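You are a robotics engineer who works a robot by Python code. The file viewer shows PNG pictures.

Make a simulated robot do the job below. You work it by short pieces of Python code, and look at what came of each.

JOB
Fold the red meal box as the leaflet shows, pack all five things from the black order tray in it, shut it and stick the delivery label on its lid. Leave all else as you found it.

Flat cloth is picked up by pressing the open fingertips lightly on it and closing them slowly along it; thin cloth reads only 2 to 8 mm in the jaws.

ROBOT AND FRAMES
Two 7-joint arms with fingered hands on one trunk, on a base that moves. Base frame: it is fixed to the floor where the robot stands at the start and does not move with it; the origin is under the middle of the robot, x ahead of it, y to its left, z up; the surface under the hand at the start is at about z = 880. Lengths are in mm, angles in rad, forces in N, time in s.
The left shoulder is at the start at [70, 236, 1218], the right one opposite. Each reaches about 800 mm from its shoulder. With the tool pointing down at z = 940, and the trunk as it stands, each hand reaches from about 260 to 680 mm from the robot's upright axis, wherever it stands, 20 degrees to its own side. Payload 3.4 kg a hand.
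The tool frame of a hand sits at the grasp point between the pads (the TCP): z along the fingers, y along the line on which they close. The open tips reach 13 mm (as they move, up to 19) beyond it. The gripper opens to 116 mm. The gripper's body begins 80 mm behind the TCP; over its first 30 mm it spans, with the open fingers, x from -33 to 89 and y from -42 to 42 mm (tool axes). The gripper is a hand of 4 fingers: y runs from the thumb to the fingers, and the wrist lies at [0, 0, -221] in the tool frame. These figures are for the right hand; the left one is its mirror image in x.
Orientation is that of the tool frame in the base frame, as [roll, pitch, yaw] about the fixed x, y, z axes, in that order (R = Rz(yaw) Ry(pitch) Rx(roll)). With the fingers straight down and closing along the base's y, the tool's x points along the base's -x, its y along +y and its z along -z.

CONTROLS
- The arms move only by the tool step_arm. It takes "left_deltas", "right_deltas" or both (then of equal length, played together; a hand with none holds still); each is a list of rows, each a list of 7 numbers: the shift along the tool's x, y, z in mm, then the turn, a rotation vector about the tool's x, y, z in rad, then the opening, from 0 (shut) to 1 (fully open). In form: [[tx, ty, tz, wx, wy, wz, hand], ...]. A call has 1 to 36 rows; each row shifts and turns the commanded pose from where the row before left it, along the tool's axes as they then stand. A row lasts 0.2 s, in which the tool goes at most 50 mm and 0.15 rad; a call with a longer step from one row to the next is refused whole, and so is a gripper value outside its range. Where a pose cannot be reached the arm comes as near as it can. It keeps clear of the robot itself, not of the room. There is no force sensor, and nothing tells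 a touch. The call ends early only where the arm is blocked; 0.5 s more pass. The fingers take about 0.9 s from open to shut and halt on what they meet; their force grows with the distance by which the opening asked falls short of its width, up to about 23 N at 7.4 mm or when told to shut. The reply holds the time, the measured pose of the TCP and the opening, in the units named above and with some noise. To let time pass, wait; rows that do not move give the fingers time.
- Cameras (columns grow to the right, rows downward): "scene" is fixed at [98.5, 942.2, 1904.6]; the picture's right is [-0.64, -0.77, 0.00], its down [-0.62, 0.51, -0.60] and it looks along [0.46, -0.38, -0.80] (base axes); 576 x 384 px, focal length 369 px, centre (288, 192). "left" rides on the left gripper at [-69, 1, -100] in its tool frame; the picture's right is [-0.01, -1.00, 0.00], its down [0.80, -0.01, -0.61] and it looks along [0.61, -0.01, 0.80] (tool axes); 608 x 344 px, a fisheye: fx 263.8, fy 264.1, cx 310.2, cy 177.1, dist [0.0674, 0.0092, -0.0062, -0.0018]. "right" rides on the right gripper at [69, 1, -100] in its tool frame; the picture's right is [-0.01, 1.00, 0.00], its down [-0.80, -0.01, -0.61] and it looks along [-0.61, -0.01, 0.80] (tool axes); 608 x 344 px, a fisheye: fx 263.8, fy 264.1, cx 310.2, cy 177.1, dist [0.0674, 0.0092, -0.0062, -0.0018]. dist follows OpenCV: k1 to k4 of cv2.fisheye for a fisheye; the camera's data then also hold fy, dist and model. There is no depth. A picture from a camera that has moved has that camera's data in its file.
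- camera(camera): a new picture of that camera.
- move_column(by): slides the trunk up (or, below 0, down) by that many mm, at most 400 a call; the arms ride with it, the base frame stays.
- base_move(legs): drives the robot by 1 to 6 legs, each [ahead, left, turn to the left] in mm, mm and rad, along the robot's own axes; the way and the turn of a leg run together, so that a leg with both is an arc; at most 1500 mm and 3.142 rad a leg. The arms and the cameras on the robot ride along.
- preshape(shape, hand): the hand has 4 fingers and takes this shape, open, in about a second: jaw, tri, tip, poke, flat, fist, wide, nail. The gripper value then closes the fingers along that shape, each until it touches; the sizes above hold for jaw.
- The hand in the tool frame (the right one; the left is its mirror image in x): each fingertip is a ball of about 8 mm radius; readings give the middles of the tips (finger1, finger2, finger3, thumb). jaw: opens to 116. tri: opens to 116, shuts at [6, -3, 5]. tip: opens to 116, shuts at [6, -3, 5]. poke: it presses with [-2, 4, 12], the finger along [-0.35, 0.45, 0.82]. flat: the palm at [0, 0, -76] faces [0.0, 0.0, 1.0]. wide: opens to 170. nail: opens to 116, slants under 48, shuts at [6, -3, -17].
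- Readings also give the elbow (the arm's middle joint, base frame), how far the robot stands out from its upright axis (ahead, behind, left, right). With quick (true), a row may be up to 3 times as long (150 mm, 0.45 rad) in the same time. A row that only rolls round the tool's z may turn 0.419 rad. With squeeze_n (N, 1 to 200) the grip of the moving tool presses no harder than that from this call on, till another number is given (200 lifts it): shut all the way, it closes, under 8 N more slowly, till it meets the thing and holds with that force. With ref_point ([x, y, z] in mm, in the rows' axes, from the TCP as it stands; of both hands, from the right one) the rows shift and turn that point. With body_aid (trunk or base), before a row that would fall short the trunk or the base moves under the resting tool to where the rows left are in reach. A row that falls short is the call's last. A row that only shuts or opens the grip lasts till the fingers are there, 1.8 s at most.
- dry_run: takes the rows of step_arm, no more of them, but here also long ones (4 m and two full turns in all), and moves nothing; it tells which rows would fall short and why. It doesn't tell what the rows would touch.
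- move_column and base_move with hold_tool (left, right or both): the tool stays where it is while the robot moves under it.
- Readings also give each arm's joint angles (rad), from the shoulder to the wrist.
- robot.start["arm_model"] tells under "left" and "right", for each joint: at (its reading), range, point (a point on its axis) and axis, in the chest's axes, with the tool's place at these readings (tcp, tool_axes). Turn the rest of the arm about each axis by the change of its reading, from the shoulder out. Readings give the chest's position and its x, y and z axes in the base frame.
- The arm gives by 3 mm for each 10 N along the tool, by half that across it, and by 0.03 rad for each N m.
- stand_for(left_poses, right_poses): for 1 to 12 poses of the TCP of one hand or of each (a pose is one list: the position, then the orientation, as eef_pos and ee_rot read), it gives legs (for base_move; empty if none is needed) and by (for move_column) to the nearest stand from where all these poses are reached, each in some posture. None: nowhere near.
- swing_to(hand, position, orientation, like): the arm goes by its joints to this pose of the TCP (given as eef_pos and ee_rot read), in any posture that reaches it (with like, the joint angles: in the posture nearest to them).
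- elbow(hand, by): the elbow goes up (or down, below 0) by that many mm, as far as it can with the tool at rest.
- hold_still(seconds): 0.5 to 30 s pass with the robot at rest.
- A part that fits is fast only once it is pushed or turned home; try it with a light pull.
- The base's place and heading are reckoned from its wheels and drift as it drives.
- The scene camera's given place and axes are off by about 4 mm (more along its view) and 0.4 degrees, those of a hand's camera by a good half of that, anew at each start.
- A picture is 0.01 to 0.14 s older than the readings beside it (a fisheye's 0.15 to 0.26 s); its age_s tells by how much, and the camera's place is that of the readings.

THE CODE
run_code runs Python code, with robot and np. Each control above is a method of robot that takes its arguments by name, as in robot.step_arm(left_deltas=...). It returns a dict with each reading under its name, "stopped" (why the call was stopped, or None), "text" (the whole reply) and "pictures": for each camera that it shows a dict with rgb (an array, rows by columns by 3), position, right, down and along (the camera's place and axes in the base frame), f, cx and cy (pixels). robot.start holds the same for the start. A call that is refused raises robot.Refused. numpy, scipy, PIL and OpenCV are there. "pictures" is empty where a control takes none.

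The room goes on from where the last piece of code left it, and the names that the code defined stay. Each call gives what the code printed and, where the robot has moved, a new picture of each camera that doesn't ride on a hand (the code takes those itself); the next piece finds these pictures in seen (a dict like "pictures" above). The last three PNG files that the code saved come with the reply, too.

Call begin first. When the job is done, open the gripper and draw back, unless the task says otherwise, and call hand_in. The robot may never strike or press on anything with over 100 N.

Request:
begin()

```text
The code runs in /workdir/runs/start0.
time_s: 0.0
left_eef_pos: [335.8, 410.2, 1154.3]
left_ee_rot: [-3.141, -0.002, 3.141]
left_width: 115.8
left_shape: jaw
left_fingertips: [[-18.8, 66.3, 5.1], [19.7, 66.2, 4.7], [18.5, -65.8, 5.1], [-18.8, -65.9, 4.7]]
left_joint angles: [1.007, 1.642, -0.492, 2.037, -1.286, 2.007, -1.093]
left_elbow: [79.2, 509.4, 1243.0]
right_eef_pos: [474.6, 26.9, 1264.8]
right_ee_rot: [-3.138, 0.0, -3.141]
right_width: 115.8
right_shape: jaw
right_fingertips: [[18.6, 66.5, 5.3], [-19.3, 66.1, 5.2], [-18.8, -66.4, 5.2], [19.5, -65.5, 5.3]]
right_joint angles: [2.058, -0.052, -1.36, 0.86, 1.848, -2.011, -0.543]
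right_elbow: [307.4, -194.5, 1350.2]
trunk travel left (down, up): [-725.0, 215.0]
robot x, y, heading: [-1.9, 2.5, -0.0]
stands out: [523.0, 263.0, 575.0, 289.0]
chest position: [4.2, 2.0, 1218.1]
chest axes: [[1.0, 0.0, -0.0023], [0.0, 1.0, -0.0018], [0.0023, 0.0018, 1.0]]
at 0 s; pictures: scene
```

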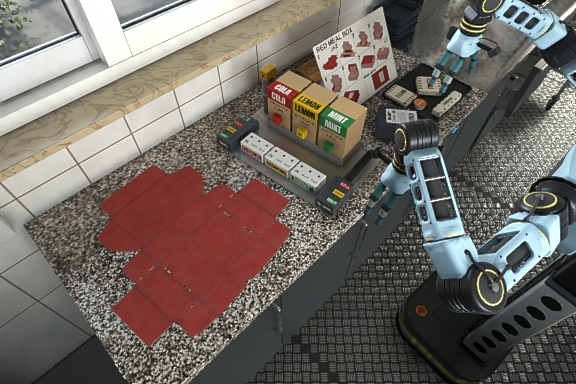

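```python
import numpy as np, cv2
from PIL import Image
print(robot.start.keys())
for k,v in robot.start.items():
    if k not in('pictures','text'): print(k,v)
def cam(n,fn=None,s=2):
    r=robot.camera(camera=n)
    p=r['pictures'][n]
    im=Image.fromarray(p['rgb']); im=im.resize((im.width*s,im.height*s),Image.LANCZOS); im.save(fn or n+'.png')
    return p
for n in ['scene','left','right']:
    p=cam(n); print({k:v for k,v in p.items() if k!='rgb'})
```

```text
dict_keys(['stopped', 'text', 'time_s', 'left_eef_pos', 'left_ee_rot', 'left_width', 'left_shape', 'left_fingertips', 'left_joint angles', 'left_elbow', 'right_eef_pos', 'right_ee_rot', 'right_width', 'right_shape', 'right_fingertips', 'right_joint angles', 'right_elbow', 'trunk travel left (down, up)', 'robot x, y, heading', 'stands out', 'chest position', 'chest axes', 'pictures', 'arm_model'])
stopped None
time_s 0.0
left_eef_pos [335.8, 410.2, 1154.3]
left_ee_rot [-3.141, -0.002, 3.141]
left_width 115.8
left_shape jaw
left_fingertips [[-18.8, 66.3, 5.1], [19.7, 66.2, 4.7], [18.5, -65.8, 5.1], [-18.8, -65.9, 4.7]]
left_joint angles [1.007, 1.642, -0.492, 2.037, -1.286, 2.007, -1.093]
left_elbow [79.2, 509.4, 1243.0]
right_eef_pos [474.6, 26.9, 1264.8]
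right_ee_rot [-3.138, 0.0, -3.141]
right_width 115.8
right_shape jaw
right_fingertips [[18.6, 66.5, 5.3], [-19.3, 66.1, 5.2], [-18.8, -66.4, 5.2], [19.5, -65.5, 5.3]]
right_joint angles [2.058, -0.052, -1.36, 0.86, 1.848, -2.011, -0.543]
right_elbow [307.4, -194.5, 1350.2]
trunk travel left (down, up) [-725.0, 215.0]
robot x, y, heading [-1.9, 2.5, -0.0]
stands out [523.0, 263.0, 575.0, 289.0]
chest position [4.2, 2.0, 1218.1]
chest axes [[1.0, 0.0, -0.0023], [0.0, 1.0, -0.0018], [0.0023, 0.0018, 1.0]]
arm_model {'left': {'at': [1.00618, 1.64288, -0.49201, 2.03715, -1.28683, 2.00661, -1.09293], 'range': [[-1.15192, 2.96706], [-0.40143, 2.56563], [-2.56563, 2.56563], [0.03491, 2.51327], [-2.86234, 2.86234], [-2.00713, 2.00713], [-3.00197, 3.00197]], 'point': [[67.2, 167.1, 0.5], [67.2, 234.0, 0.7], [62.2, 315.8, 4.0], [75.5, 507.7, 25.8], [163.1, 493.0, 74.4], [328.9, 406.5, 161.8], [329.1, 406.7, 106.8]], 'axis': [[0.0, -1.0, -0.0018], [0.5332, -0.0015, 0.846], [0.061, -0.9973, -0.0402], [0.4918, 0.065, -0.8683], [-0.8032, 0.4189, -0.4236], [0.4605, 0.8877, 0.0046], [-0.0035, -0.0033, 1.0]], 'slides': [False, False, False, False, False, False, False], 'tcp': [329.6, 407.3, -59.6], 'tool_axes': [[-1.0, 0.0008, -0.0035], [0.0008, 1.0, 0.0033], [0.0035, 0.0033, -1.0]]}, 'right': {'at': [2.05705, -0.05271, -1.35961, 0.8601, 1.84795, -2.01027, -0.54332], 'range': [[-1.15192, 2.96706], [-0.40143, 2.56563], [-2.56563, 2.56563], [0.03491, 2.51327], [-2.86234, 2.86234], [-2.00713, 2.00713], [-3.00197, 3.00197]], 'point': [[67.2, -171.3, -0.1], [67.2, -238.2, -0.2], [139.6, -234.0, 38.3], [304.3, -196.1, 132.7], [371.4, -138.0, 181.5], [467.7, 21.6, 270.0], [467.9, 21.7, 215.0]], 'axis': [[0.0, -1.0, -0.0018], [0.4693, 0.0015, -0.8831], [0.8818, 0.0519, 0.4687], [-0.4491, -0.2108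, 0.8683], [0.4663, 0.7736, 0.429], [0.856, -0.517, 0.0021], [0.0038, 0.0024, -1.0]], 'slides': [False, False, False, False, False, False, False], 'tcp': [468.5, 22.1, 48.6], 'tool_axes': [[-1.0, 0.0001, -0.0038], [0.0001, 1.0, 0.0024], [0.0038, 0.0024, -1.0]]}}
{'position': array([  98.5,  942.2, 1904.6]), 'right': array([-0.6406, -0.7679,  0.    ]), 'down': array([-0.6157,  0.5136, -0.5976]), 'along': array([ 0.4589, -0.3828, -0.8018]), 'f': 368.8, 'cx': 288.0, 'cy': 192.0, 'age_s': 0.103}
{'position': array([ 403.8,  413. , 1255.6]), 'right': array([ 0.0087, -1.    ,  0.002 ]), 'down': array([-0.7939, -0.0057,  0.6079]), 'along': array([-0.6078, -0.0068, -0.794 ]), 'f': 263.8, 'cx': 310.2, 'cy': 177.1, 'fy': 264.1, 'dist': array([ 0.0674,  0.0092, -0.0062, -0.0018]), 'model': 'fisheye', 'age_s': 0.197}
{'position': array([ 405.9,   28.2, 1365.6]), 'right': array([ 9.4e-03,  1.0e+00, -8.0e-04]), 'down': array([ 0.7947, -0.0069,  0.6069]), 'along': array([ 0.6069, -0.0064, -0.7947]), 'f': 263.8, 'cx': 310.2, 'cy': 177.1, 'fy': 264.1, 'dist': array([ 0.0674,  0.0092, -0.0062, -0.0018]), 'model': 'fisheye', 'age_s': 0.228}
at 0 s; pictures: scene.png, left.png, right.png
```

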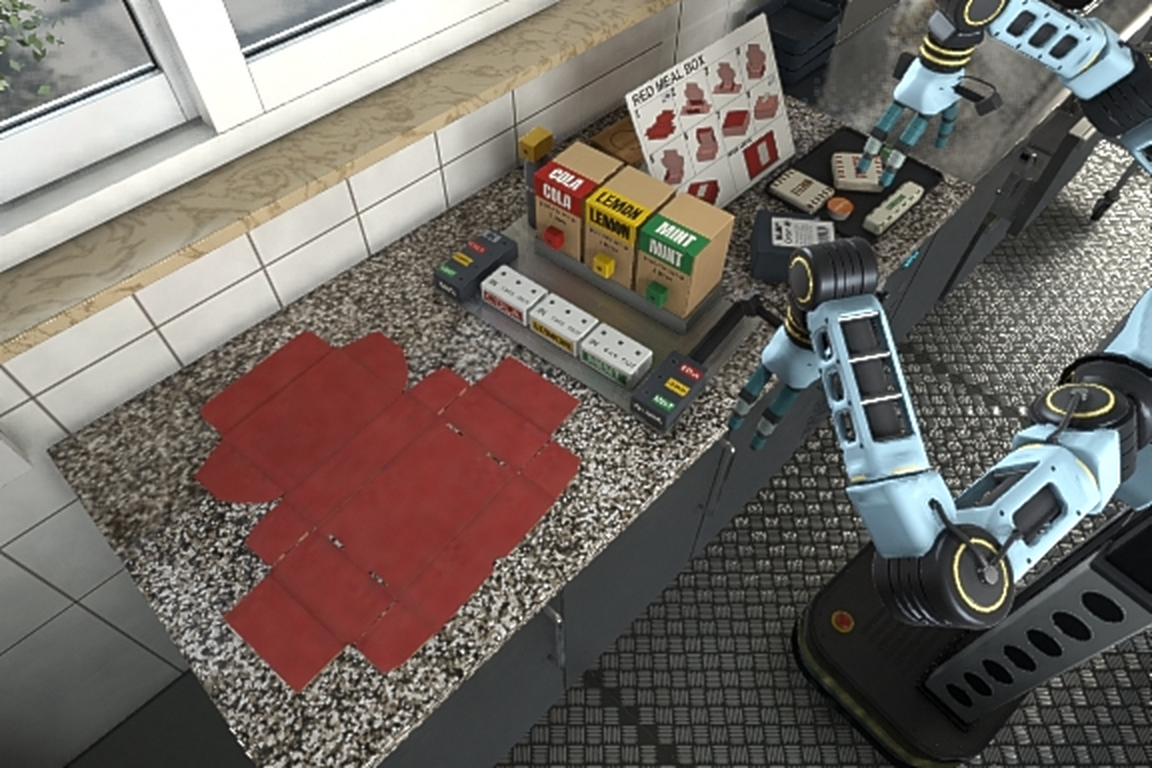

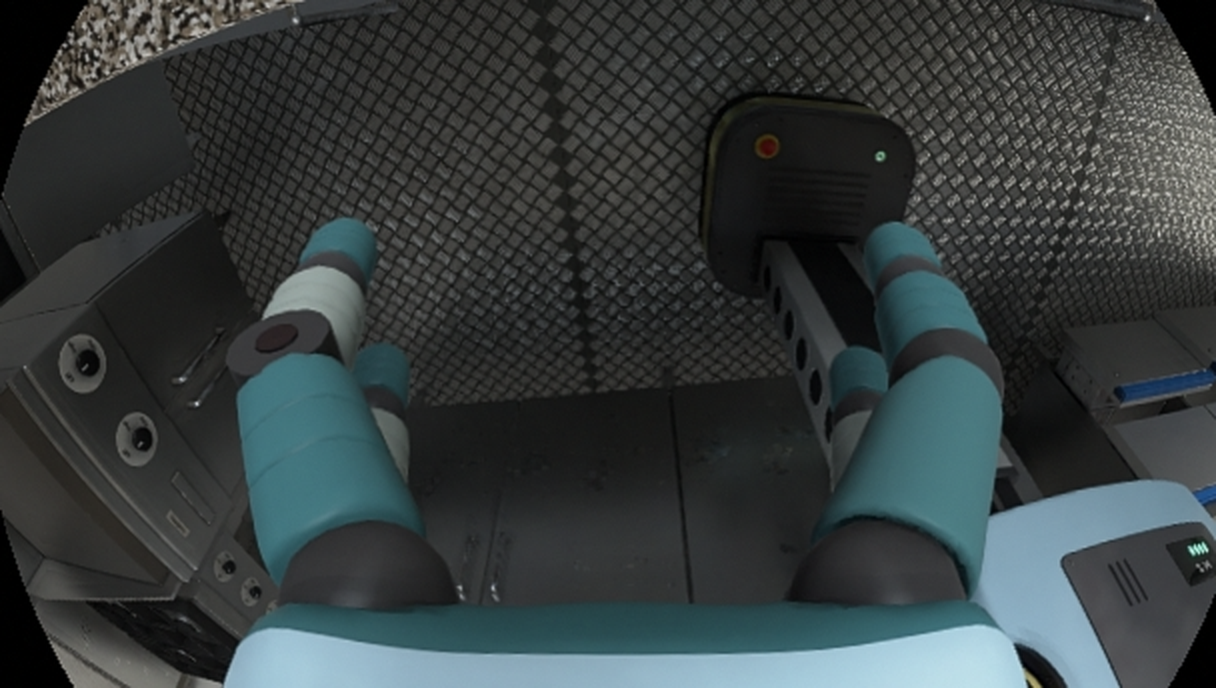

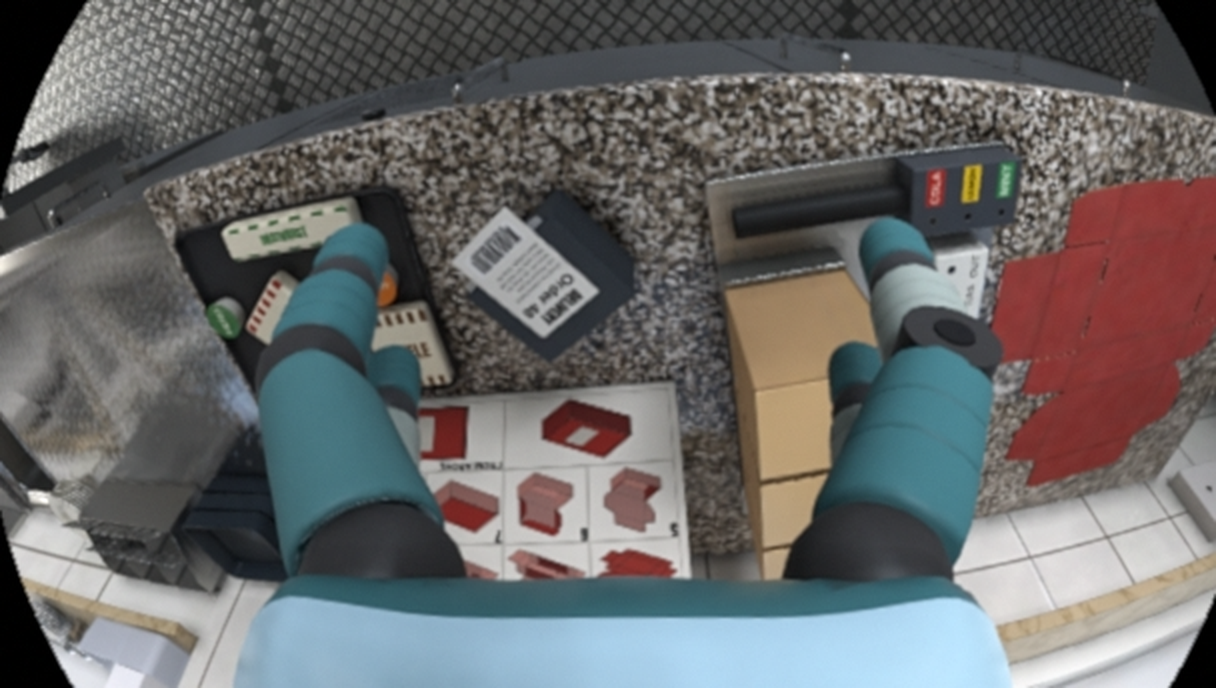

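```python
from scipy.spatial.transform import Rotation as Rot
np.set_printoptions(precision=1,suppress=True,linewidth=150)
S={'r':robot.start}
def upd(r):
    if 'left_eef_pos' in r: S['r']=r
    return r
def pose(h):
    r=S['r']; return np.array(r[h+'_eef_pos'],float), Rot.from_euler('xyz',r[h+'_ee_rot']).as_matrix()
def ray(p,u,v):
    if p.get('model')=='fisheye':
        K=np.array([[p['f'],0,p['cx']],[0,p['fy'],p['cy']],[0,0,1.]])
        xd=(u-p['cx'])/p['f']; yd=(v-p['cy'])/p['fy']; td=np.hypot(xd,yd); k=p['dist']; t=td
        for i in range(20):
            t-= (t*(1+k[0]*t**2+k[1]*t**4+k[2]*t**6+k[3]*t**8)-td)/(1+3*k[0]*t**2+5*k[1]*t**4+7*k[2]*t**6+9*k[3]*t**8)
        d=np.array([np.sin(t)*xd/max(td,1e-9),np.sin(t)*yd/max(td,1e-9),np.cos(t)])
    else: d=np.array([(u-p['cx'])/p['f'],(v-p['cy'])/p['f'],1.])
    w=d[0]*p['right']+d[1]*p['down']+d[2]*p['along']; return w/np.linalg.norm(w)
def onz(p,u,v,z=880,s=1):
    if s!=1: u=(u+.5)/s-.5; v=(v+.5)/s-.5
    d=ray(p,u,v); return p['position']+d*(z-p['position'][2])/d[2]
def proj(p,X):
    X=np.asarray(X,float)-p['position']; x=X@p['right']; y=X@p['down']; z=X@p['along']
    if p.get('model')=='fisheye':
        r=np.hypot(x,y)+1e-9; t=np.arctan2(r,z); k=p['dist']; td=t*(1+k[0]*t**2+k[1]*t**4+k[2]*t**6+k[3]*t**8)
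        return np.stack([p['cx']+p['f']*td*x/r,p['cy']+p['fy']*td*y/r],-1)
    return np.stack([p['cx']+p['f']*x/z,p['cy']+p['f']*y/z],-1)
def tri(obs):
    A=np.zeros((3,3));b=np.zeros(3);ds=[]
    for p,u,v in obs:
        d=ray(p,u,v);M=np.eye(3)-np.outer(d,d);A+=M;b+=M@p['position'];ds.append((M,p['position']))
    X=np.linalg.solve(A,b); return X,[round(float(np.linalg.norm(M@(X-o))),1) for M,o in ds]
def shot(n):
    return upd(robot.camera(camera=n))['pictures'][n]
def save(p,fn,s=2,crop=None,rot=0):
    im=Image.fromarray(p['rgb'])
    if crop: im=im.crop(crop)
    im=im.resize((int(im.width*s),int(im.height*s)),Image.BICUBIC)
    if rot: im=im.rotate(rot,expand=True)
    im.save(fn)
def ortho(p,x0,x1,y0,y1,z=880,s=2,fn=None,grid=50):
    # top view: x up, y left
    xs=np.arange(x1,x0,-1/s); ys=np.arange(y1,y0,-1/s)
    X,Y=np.meshgrid(xs,ys,indexing='ij'); P=np.stack([X,Y,np.full_like(X,z)],-1)
    uv=proj(p,P).astype(np.float32); im=cv2.remap(p['rgb'],uv[...,0],uv[...,1],cv2.INTER_CUBIC)
    im=np.ascontiguousarray(im)
    if grid:
        for x in range(int(np.ceil(x0/grid)*grid),int(x1),grid):
            r=int((x1-x)*s); cv2.line(im,(0,r),(14,r),(255,255,0),1); cv2.putText(im,str(x),(16,r+4),0,.45,(255,255,0),1)
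            for y in range(int(np.ceil(y0/grid)*grid),int(y1),grid):
                cv2.drawMarker(im,(int((y1-y)*s),r),(0,255,255),cv2.MARKER_CROSS,7,1)
        for y in range(int(np.ceil(y0/grid)*grid),int(y1),grid):
            c=int((y1-y)*s); cv2.line(im,(c,0),(c,12),(255,255,0),1); cv2.putText(im,str(y),(c-14,26),0,.45,(255,255,0),1)
    if fn: Image.fromarray(im).save(fn)
    return im
ps=shot('scene'); pr=shot('right')
ortho(ps,300,1100,-500,1400,s=.75,fn='o1.png',grid=100)
ortho(pr,300,1100,-500,900,s=1,fn='o2.png',grid=100)
save(ps,'lf.png',8,(300,0,480,130))
```

```text
at 0 s; pictures: o1.png, o2.png, lf.png
```

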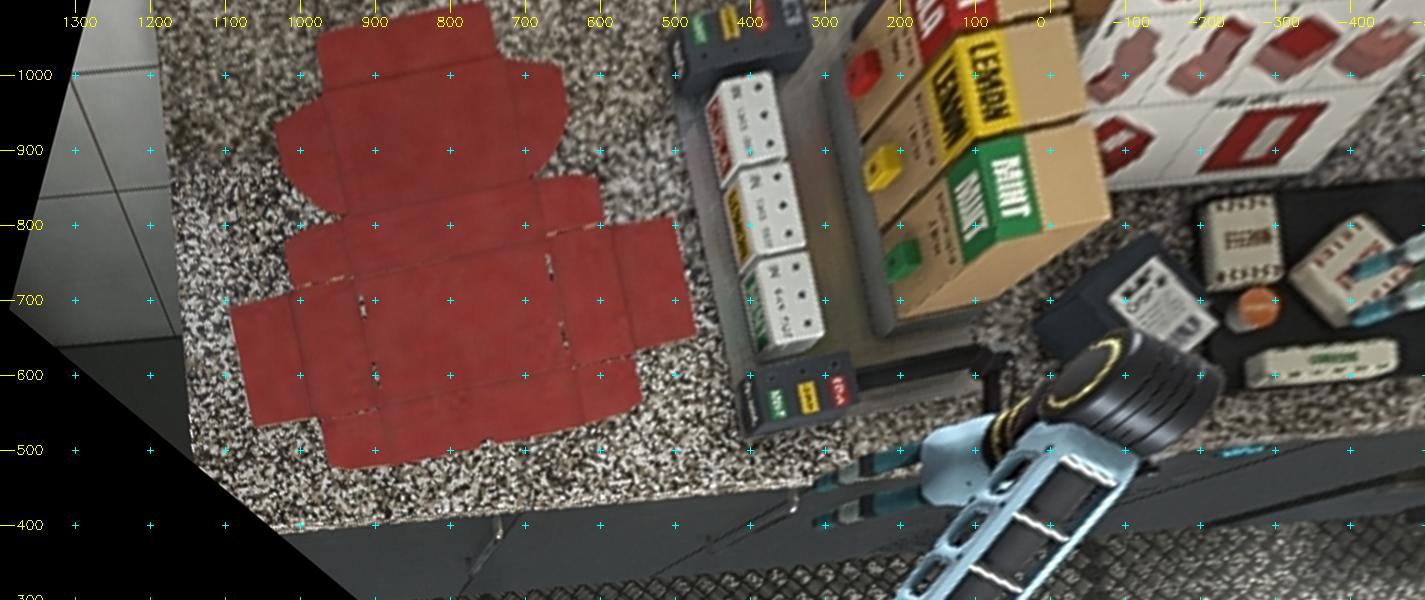

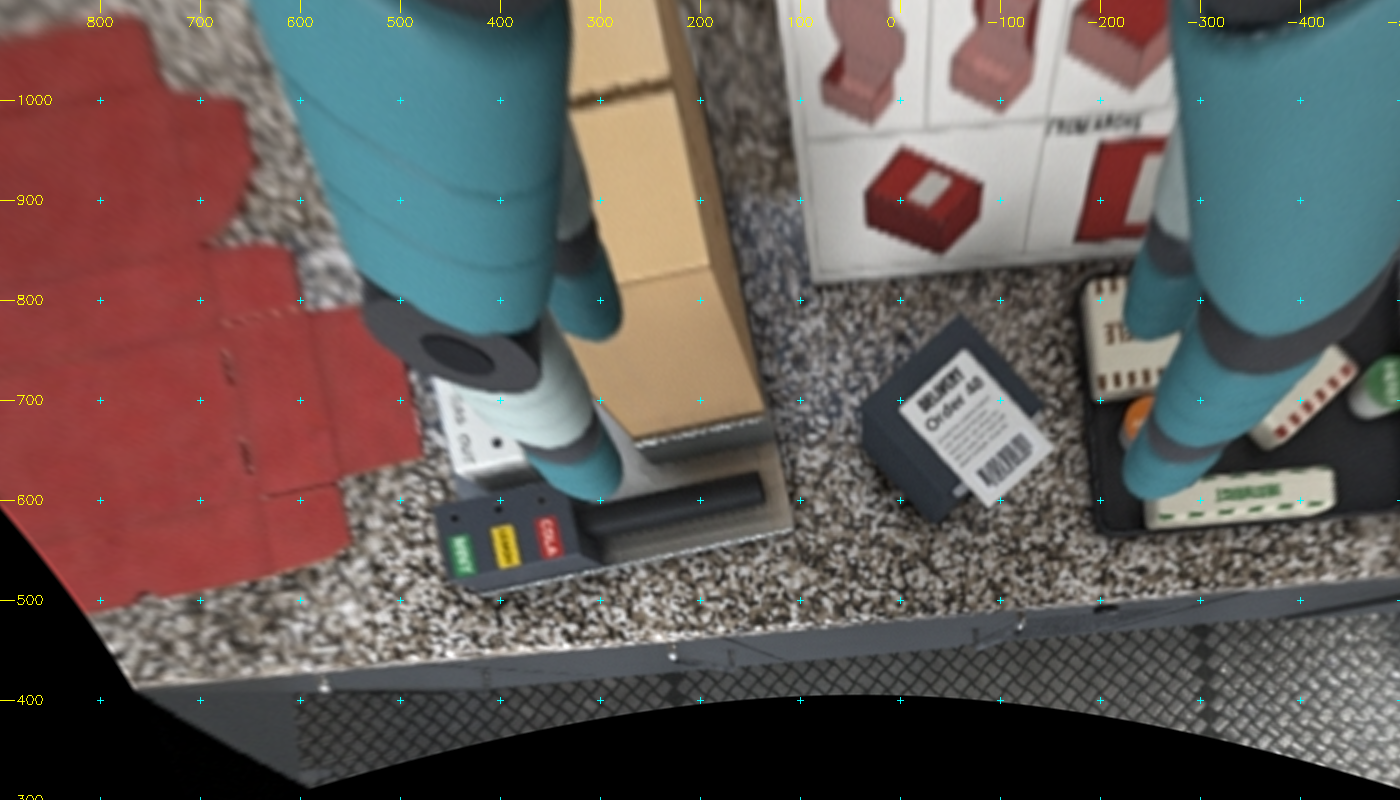

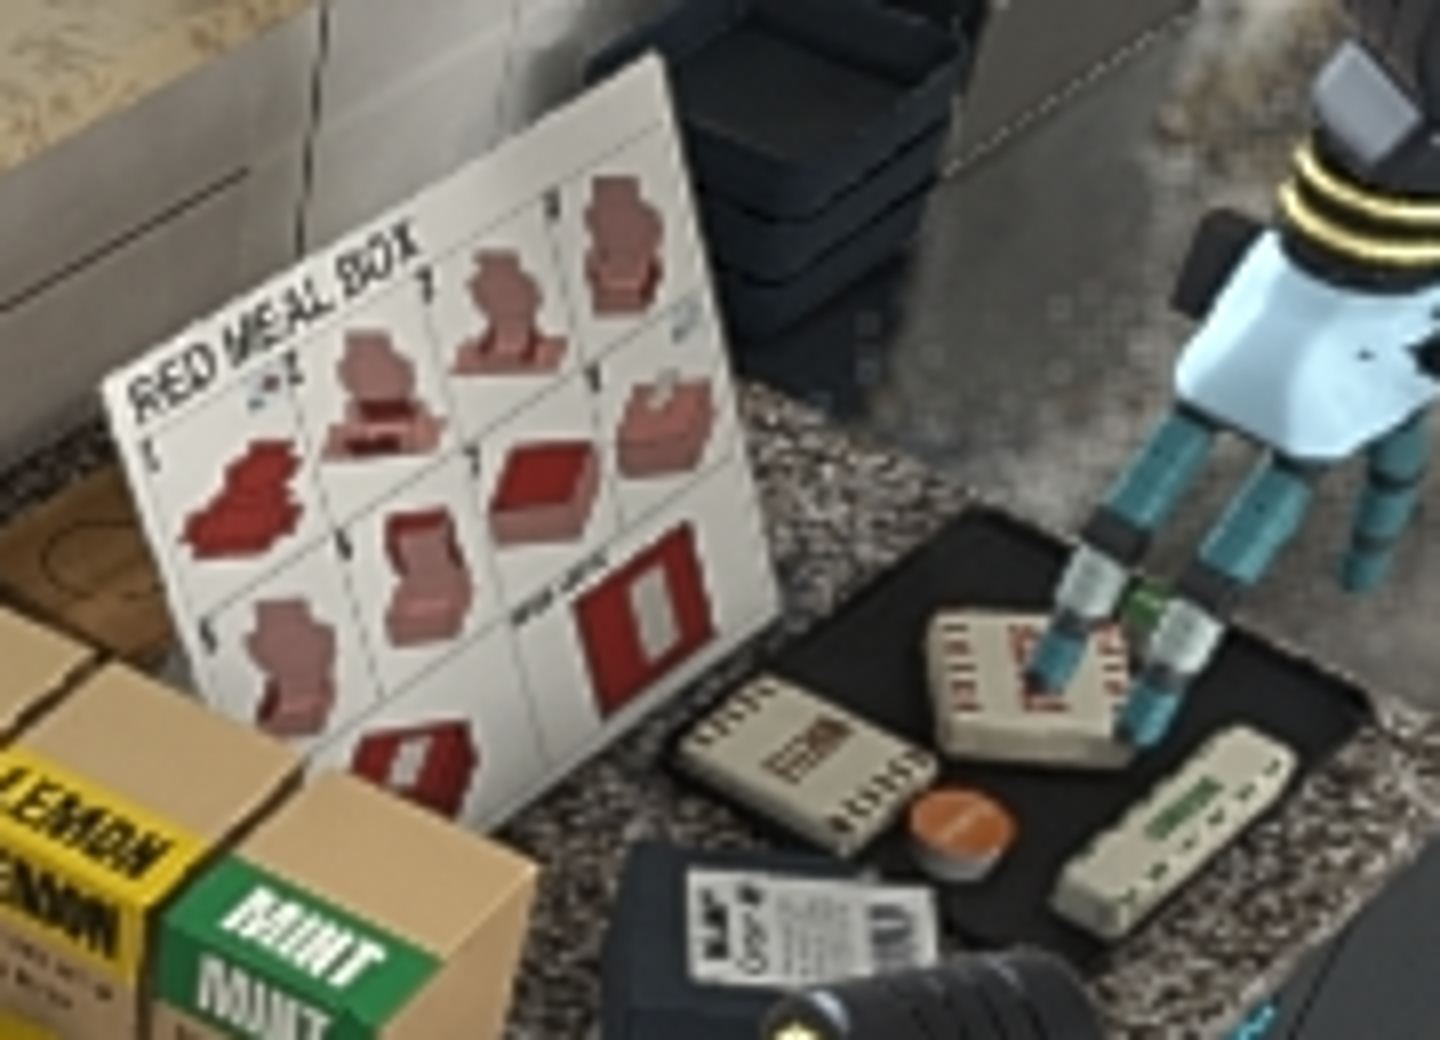

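```python
G={'left':1.0,'right':1.0}
def Rz(a): return Rot.from_euler('z',a,degrees=True).as_matrix()
def Ry(a): return Rot.from_euler('y',a,degrees=True).as_matrix()
def Rx(a): return Rot.from_euler('x',a,degrees=True).as_matrix()
RD=np.diag([-1.,1,-1])
def mkrows(p0,R0,wps,g0,v=40,w=0.13):
    rows=[];p,R,g=p0.copy(),R0.copy(),g0
    for wp in wps:
        p1=np.array(wp[0],float) if wp[0] is not None else p
        R1=wp[1] if len(wp)>1 and wp[1] is not None else R
        g1=wp[2] if len(wp)>2 and wp[2] is not None else g
        rv=Rot.from_matrix(R.T@R1).as_rotvec()
        n=max(1,int(np.ceil(np.linalg.norm(p1-p)/v-1e-6)),int(np.ceil(np.linalg.norm(rv)/w-1e-6)))
        if len(wp)>3: n=max(n,wp[3])
        dp=(p1-p)/n; dR=Rot.from_rotvec(rv/n).as_matrix(); Rc=R
        for i in range(n):
            rows.append([float(x) for x in list(Rc.T@dp)+list(rv/n)+[np.clip(g+(g1-g)*(i+1)/n,0,1)]]); Rc=Rc@dR
        p,R,g=p1,R1,g1
    return rows,p,R,g
def rep(h):
    p,R=pose(h); r=S['r']
    print(h,p,'x',np.round(R[:,0],2).tolist(),'y',np.round(R[:,1],2).tolist(),'z',np.round(R[:,2],2).tolist(),'w',r[h+'_width'],'q',np.round(r[h+'_joint angles'],2).tolist())
def path(h,wps,v=40,w=0.13,dry=False,quiet=False,**kw):
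    p0,R0=pose(h); rows,p,R,g=mkrows(p0,R0,wps,G[h],v,w)
    if dry:
        r=robot.dry_run(**{h+'_deltas':rows[:36]}); print(r['text']); return
    for i in range(0,len(rows),36):
        r=upd(robot.step_arm(**{h+'_deltas':rows[i:i+36]},**kw))
        G[h]=rows[i:i+36][-1][6]
        if r['stopped']: print('STOPPED',r['stopped']); break
    pm,Rm=pose(h)
    if not quiet: print(h,'at',pm,'err',pm-p,'roterr %.1f'%np.degrees(Rot.from_matrix(R.T@Rm).magnitude()),'w',r[h+'_width'])
    return r
def go(h,p=None,R=None,g=None,**kw): return path(h,[(p,R,g)],**kw)
go('right',[680,-80,1130],Ry(-30)@RD,dry=True)
r=go('right',[680,-80,1130],Ry(-30)@RD); print(r['text'])
p1=shot('right'); save(p1,'r.png',2.5,rot=180)
```

```text
every row is in reach
right fingertips at the last pose, as now bent (base frame): [[664.0, -15.0, 1116.0], [697.0, -15.0, 1135.0], [697.0, -147.0, 1135.0], [664.0, -147.0, 1116.0]]
right at [ 678.5  -82.4 1132.4] err [-1.5 -2.4  2.4] roterr 0.2 w 115.8
time_s: 2.7
left_eef_pos: [335.8, 409.8, 1154.6]
left_ee_rot: [-3.139, -0.002, 3.141]
left_width: 115.8
left_shape: jaw
left_fingertips: [[-18.8, 66.3, 5.1], [19.7, 66.2, 4.7], [18.5, -65.8, 5.1], [-18.8, -65.9, 4.7]]
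left_joint angles: [1.007, 1.641, -0.49, 2.035, -1.285, 2.011, -1.093]
left_elbow: [78.2, 509.8, 1242.3]
right_eef_pos: [678.5, -82.4, 1132.4]
right_ee_rot: [3.138, 0.525, 3.14]
right_width: 115.8
right_shape: jaw
right_fingertips: [[18.6, 66.5, 5.3], [-19.3, 66.1, 5.2], [-18.8, -66.4, 5.2], [19.5, -65.5, 5.3]]
right_joint angles: [1.806, 0.265, -1.609, 1.054, 1.381, -1.33, -0.752]
right_elbow: [334.2, -279.3, 1280.3]
right joints allow a turn about the tool's z of: [3.84, -2.269]
trunk travel left (down, up): [-725.0, 215.0]
robot x, y, heading: [-1.9, 2.5, -0.0]
stands out: [709.0, 263.0, 575.0, 345.0]
chest position: [2.9, 3.2, 1217.5]
chest axes: [[1.0, 0.0, -0.0025], [0.0, 1.0, -0.0013], [0.0025, 0.0013, 1.0]]
at 3 s; pictures: scene, r.png
```

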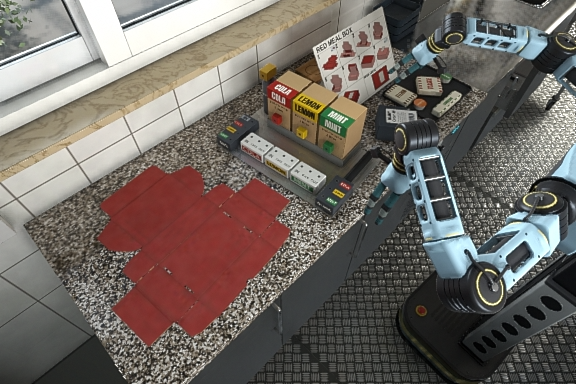

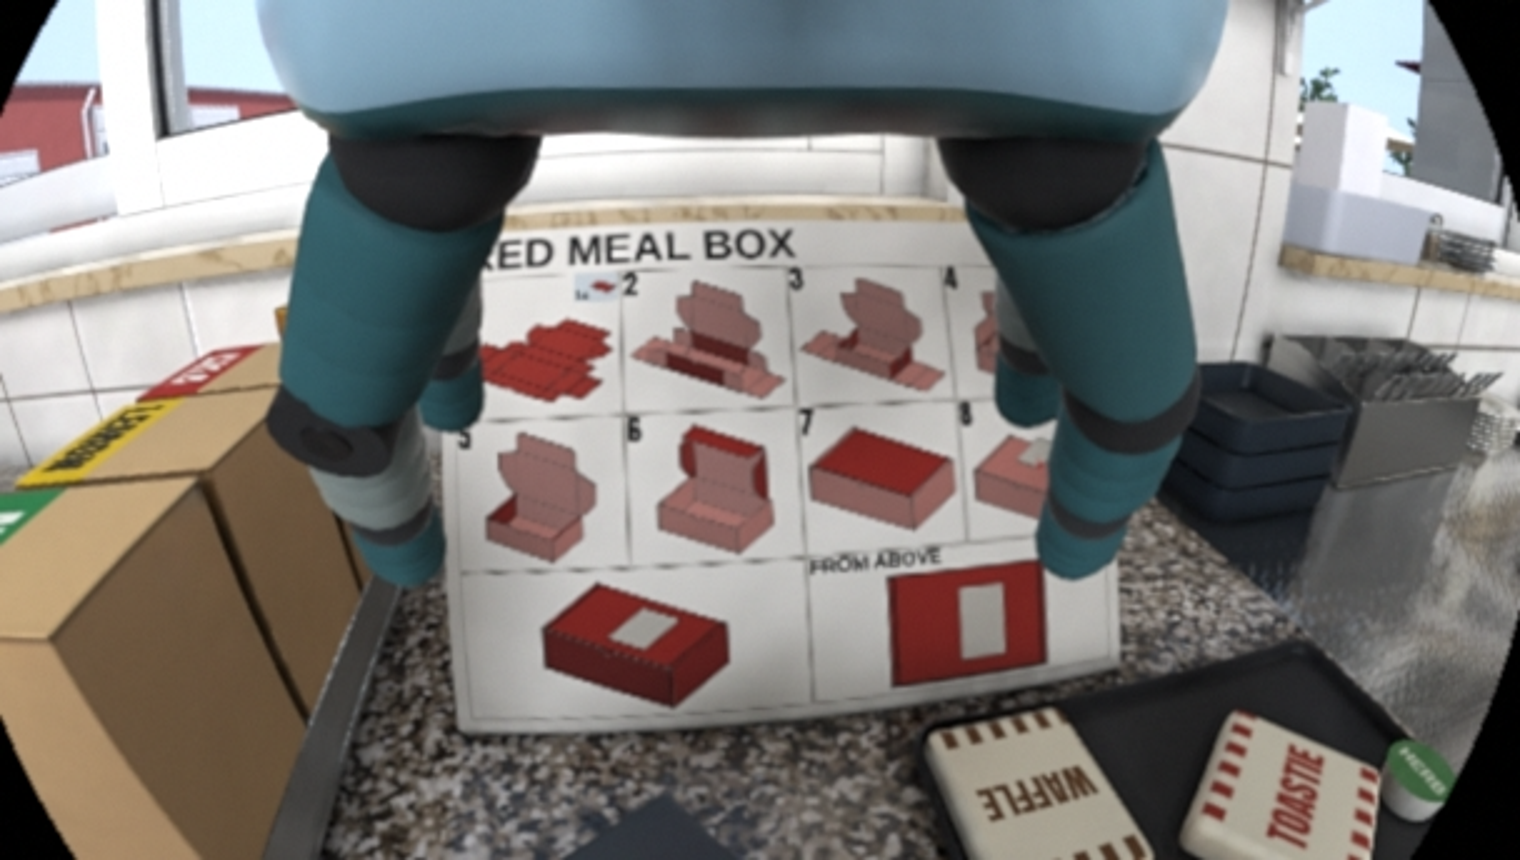

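```python
def unrot(u,v,s): return 608-u/s-.5, 344-v/s-.5
bl=tri([(p1,*unrot(462,733,2.5)),(pr,677/2-.25,383/2-.25)]); print(bl, onz(p1,*unrot(462,733,2.5)))
br=tri([(p1,*unrot(1118,672,2.5)),(ps,300+780/8-.5,615/8-.5)]); print(br, onz(p1,*unrot(1118,672,2.5)))
# grid crossings
for a,b in [((800,407),(300+475/8,445/8)),((625,417),(300+335/8,520/8)),((789,268),(300+418/8,265/8)),((808,557),(300+510/8,620/8))]:
    print(tri([(p1,*unrot(*a,2.5)),(ps,b[0]-.5,b[1]-.5)]))
```

```text
(array([831.9,  93.7, 866.1]), [0.3, 0.3]) [820.   85.9 880. ]
(array([ 860.8, -332.3,  883. ]), [5.8, 5.8]) [ 856.  -329.7  880. ]
(array([ 928.7, -118.2, 1046. ]), [4.6, 4.6])
(array([ 924.8,  -16.8, 1045.7]), [7.6, 7.6])
(array([ 981. , -115.2, 1118.9]), [5.1, 5.1])
(array([ 887.8, -120.4,  967. ]), [2.7, 2.7])
at 3 s; pictures: none, as the robot has not moved
```

```python
R=Rz(4)@Ry(-32)@RD
go('right',[830,-20,1105],R,dry=True)
go('right',[835,-210,1105],R,dry=True)
```

```text
right hand would fall short: row 2, 3, 4, 5 (row 2: the arm is stretched; short by 10.0 mm and 0.0 rad; no clear posture reaches the last pose from here; it does with the base 200.0 mm ahead and 0.0 to the left; with body_aid the robot looks for a place from which the rows are in reach)
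right fingertips at the last pose, as now bent (base frame): [[812.0, 46.0, 1088.0], [844.0, 48.0, 1108.0], [853.0, -84.0, 1108.0], [821.0, -86.0, 1088.0]]
right hand would fall short: row 3, 4, 5, 6 (row 3: the arm is stretched; short by 9.0 mm and 0.0 rad; no clear posture reaches the last pose from here; it does with the base 200.0 mm ahead and 0.0 to the left; with body_aid the robot looks for a place from which the rows are in reach)
right fingertips at the last pose, as now bent (base frame): [[816.0, -144.0, 1088.0], [849.0, -142.0, 1108.0], [858.0, -274.0, 1108.0], [826.0, -276.0, 1088.0]]
at 3 s; pictures: scene
```

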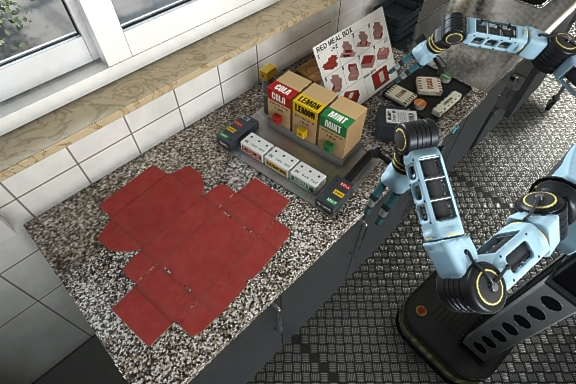

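```python
pl=shot('left')
for u,v in [(800,93),(760,95),(710,150),(705,230),(905,140),(912,180),(766,146),(880,156)]:
    print(u,v,[onz(pl,u,v,z,2) for z in (50,150,250)])
print('cab', [onz(pl,u,v,z,2) for u,v in [(200,55),(400,5)] for z in (0,100)])
print('edge',[onz(ps,u,v,880,2) for u,v in [(370,765),(550,600),(725,435),(975,190),(50,452),(255,765)]])
```

```text
800 93 [array([221.4,   5.1,  50. ]), array([236.5,  38.9, 150. ]), array([251.6,  72.7, 250. ])]
760 95 [array([209.1,  97.5,  50. ]), array([225.3, 123.6, 150. ]), array([241.4, 149.7, 250. ])]
710 150 [array([ 74.5, 200.7,  50. ]), array([101.8, 218.2, 150. ]), array([129.1, 235.8, 250. ])]
705 230 [array([-129.6,  195.4,   50. ]), array([-85.3, 213.4, 150. ]), array([-41.1, 231.4, 250. ])]
905 140 [array([ 138.5, -282.1,   50. ]), array([ 160.6, -224.5,  150. ]), array([ 182.6, -166.9,  250. ])]
912 180 [array([  38.7, -329. ,   50. ]), array([  69. , -267.5,  150. ]), array([  99.3, -206. ,  250. ])]
766 146 [array([91.2, 69.3, 50. ]), array([117.1,  97.8, 150. ]), array([143.1, 126.2, 250. ])]
880 156 [array([  91.2, -223.8,   50. ]), array([ 117.1, -171. ,  150. ]), array([ 143. , -118.2,  250. ])]
cab [array([ 395.1, 1481.2,    0. ]), array([ 395.8, 1396.2,  100. ]), array([419.6, 901.8,   0. ]), array([418.3, 862.9, 100. ])]
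edge [array([ 394.4, 1031.9,  880. ]), array([415.4, 726.9, 880. ]), array([448.4, 331.6, 880. ]), array([ 536.1, -541.9,  880. ]), array([1127.1, 1196.2,  880. ]), array([ 486.6, 1142.4,  880. ])]
at 3 s; pictures: none, as the robot has not moved
```

```python
r=upd(robot.base_move(legs=[[130,0,0.085]])); print(r['stopped'],r['robot x, y, heading']); rep('right'); rep('left')
R=Rz(4)@Ry(-32)@RD
go('right',[840,-30,1095],R)
pa=shot('right'); save(pa,'a.png',3,(100,30,520,300),180)
go('right',[850,-200,1095],R)
pb=shot('right'); save(pb,'b.png',3,(100,30,520,300),180)
```

```text
None [133.4, 5.8, 0.087]
right [ 814.5  -17.2 1133.5] x [-0.86, -0.07, -0.5] y [-0.09, 1.0, 0.01] z [0.5, 0.05, -0.86] w 115.8 q [1.81, 0.26, -1.61, 1.06, 1.38, -1.33, -0.75]
left [ 428.4  444.5 1156.2] x [-1.0, -0.09, 0.0] y [-0.09, 1.0, -0.0] z [-0.0, -0.0, -1.0] w 115.8 q [1.01, 1.65, -0.49, 2.04, -1.28, 2.01, -1.09]
right at [ 841.5  -29.2 1092.5] err [ 1.5  0.8 -2.5] roterr 0.4 w 115.8
right at [ 847.9 -201.1 1094.8] err [-2.1 -1.1 -0.2] roterr 0.4 w 115.8
at 8 s; pictures: scene, a.png, b.png
```

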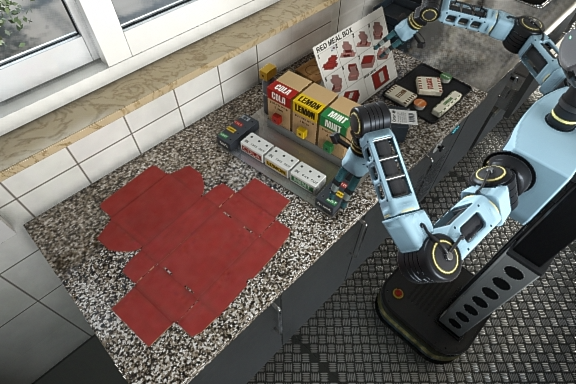

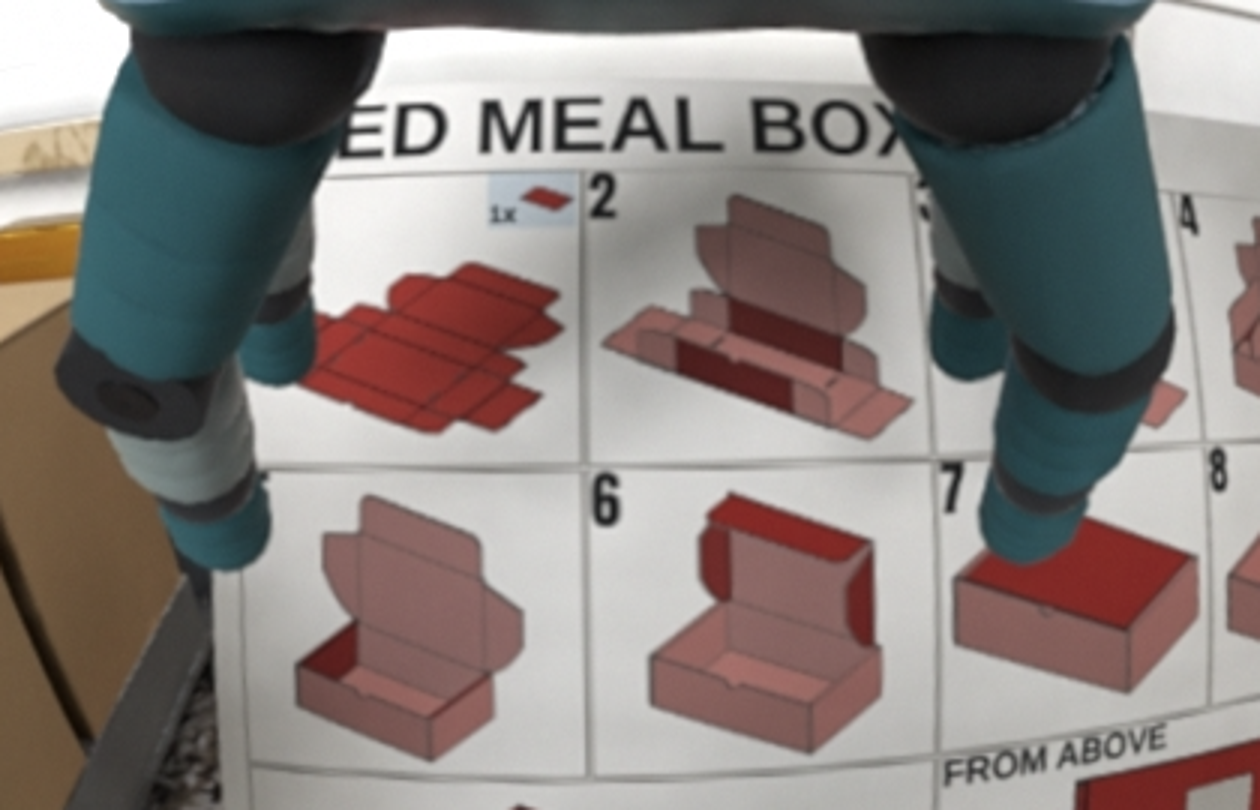

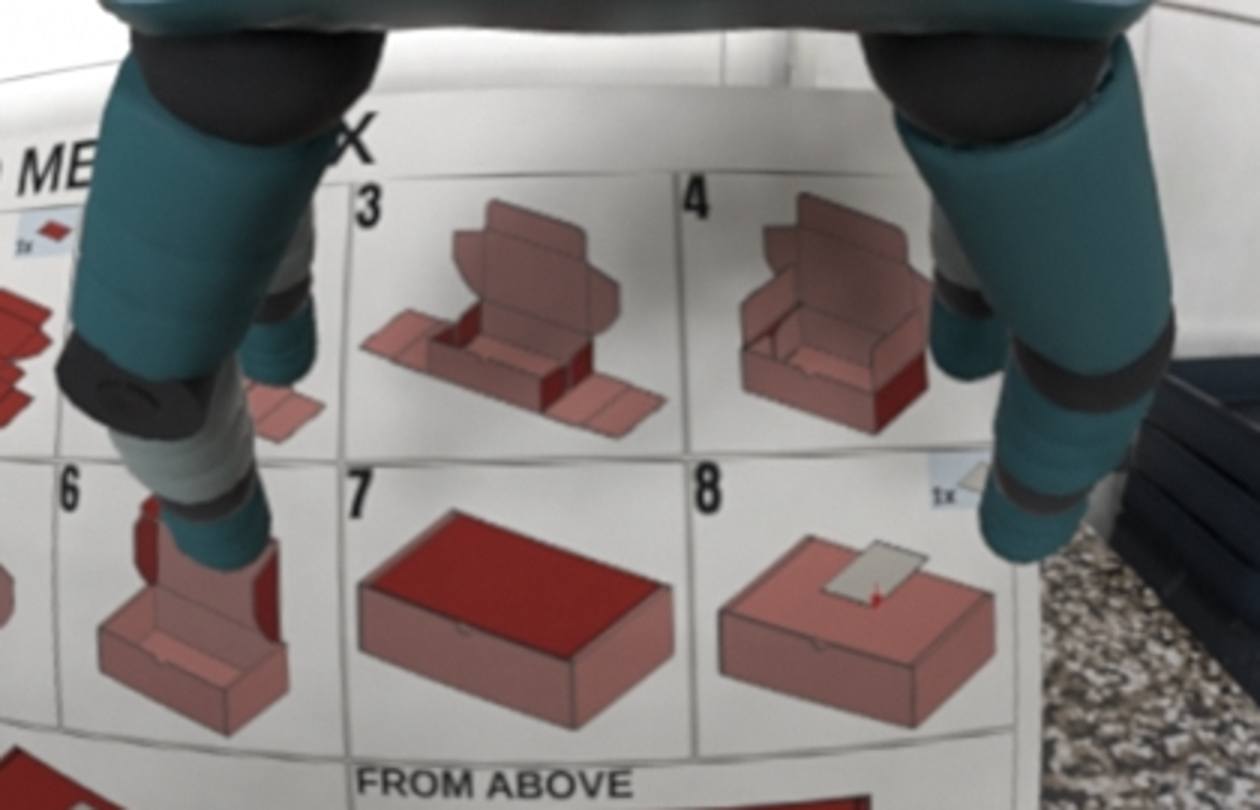

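```python
R=Rz(4)@Ry(-15)@RD
go('right',[805,-150,1040],R)
pc=shot('right'); save(pc,'a.png',3,(100,30,520,300),180)
go('right',[700,-150,1150],Rz(4)@RD)
go('right',[640,-330,1120],Rz(4)@Ry(20)@RD)
pd=shot('right'); save(pd,'b.png',2.5,None,180)
go('right',[620,-60,1090],Rz(4)@Ry(20)@RD)
pe=shot('right'); save(pe,'c.png',2.5,None,180)
```

```text
right at [ 804.  -150.3 1039. ] err [-1.  -0.3 -1. ] roterr 0.1 w 115.8
right at [ 701.7 -149.4 1152.9] err [1.7 0.6 2.9] roterr 0.4 w 115.8
right at [ 640.6 -331.1 1117.8] err [ 0.6 -1.1 -2.2] roterr 0.4 w 115.8
right at [ 618.7  -58.7 1095. ] err [-1.3  1.3  5. ] roterr 0.2 w 115.8
at 15 s; pictures: scene, a.png, b.png, c.png
```

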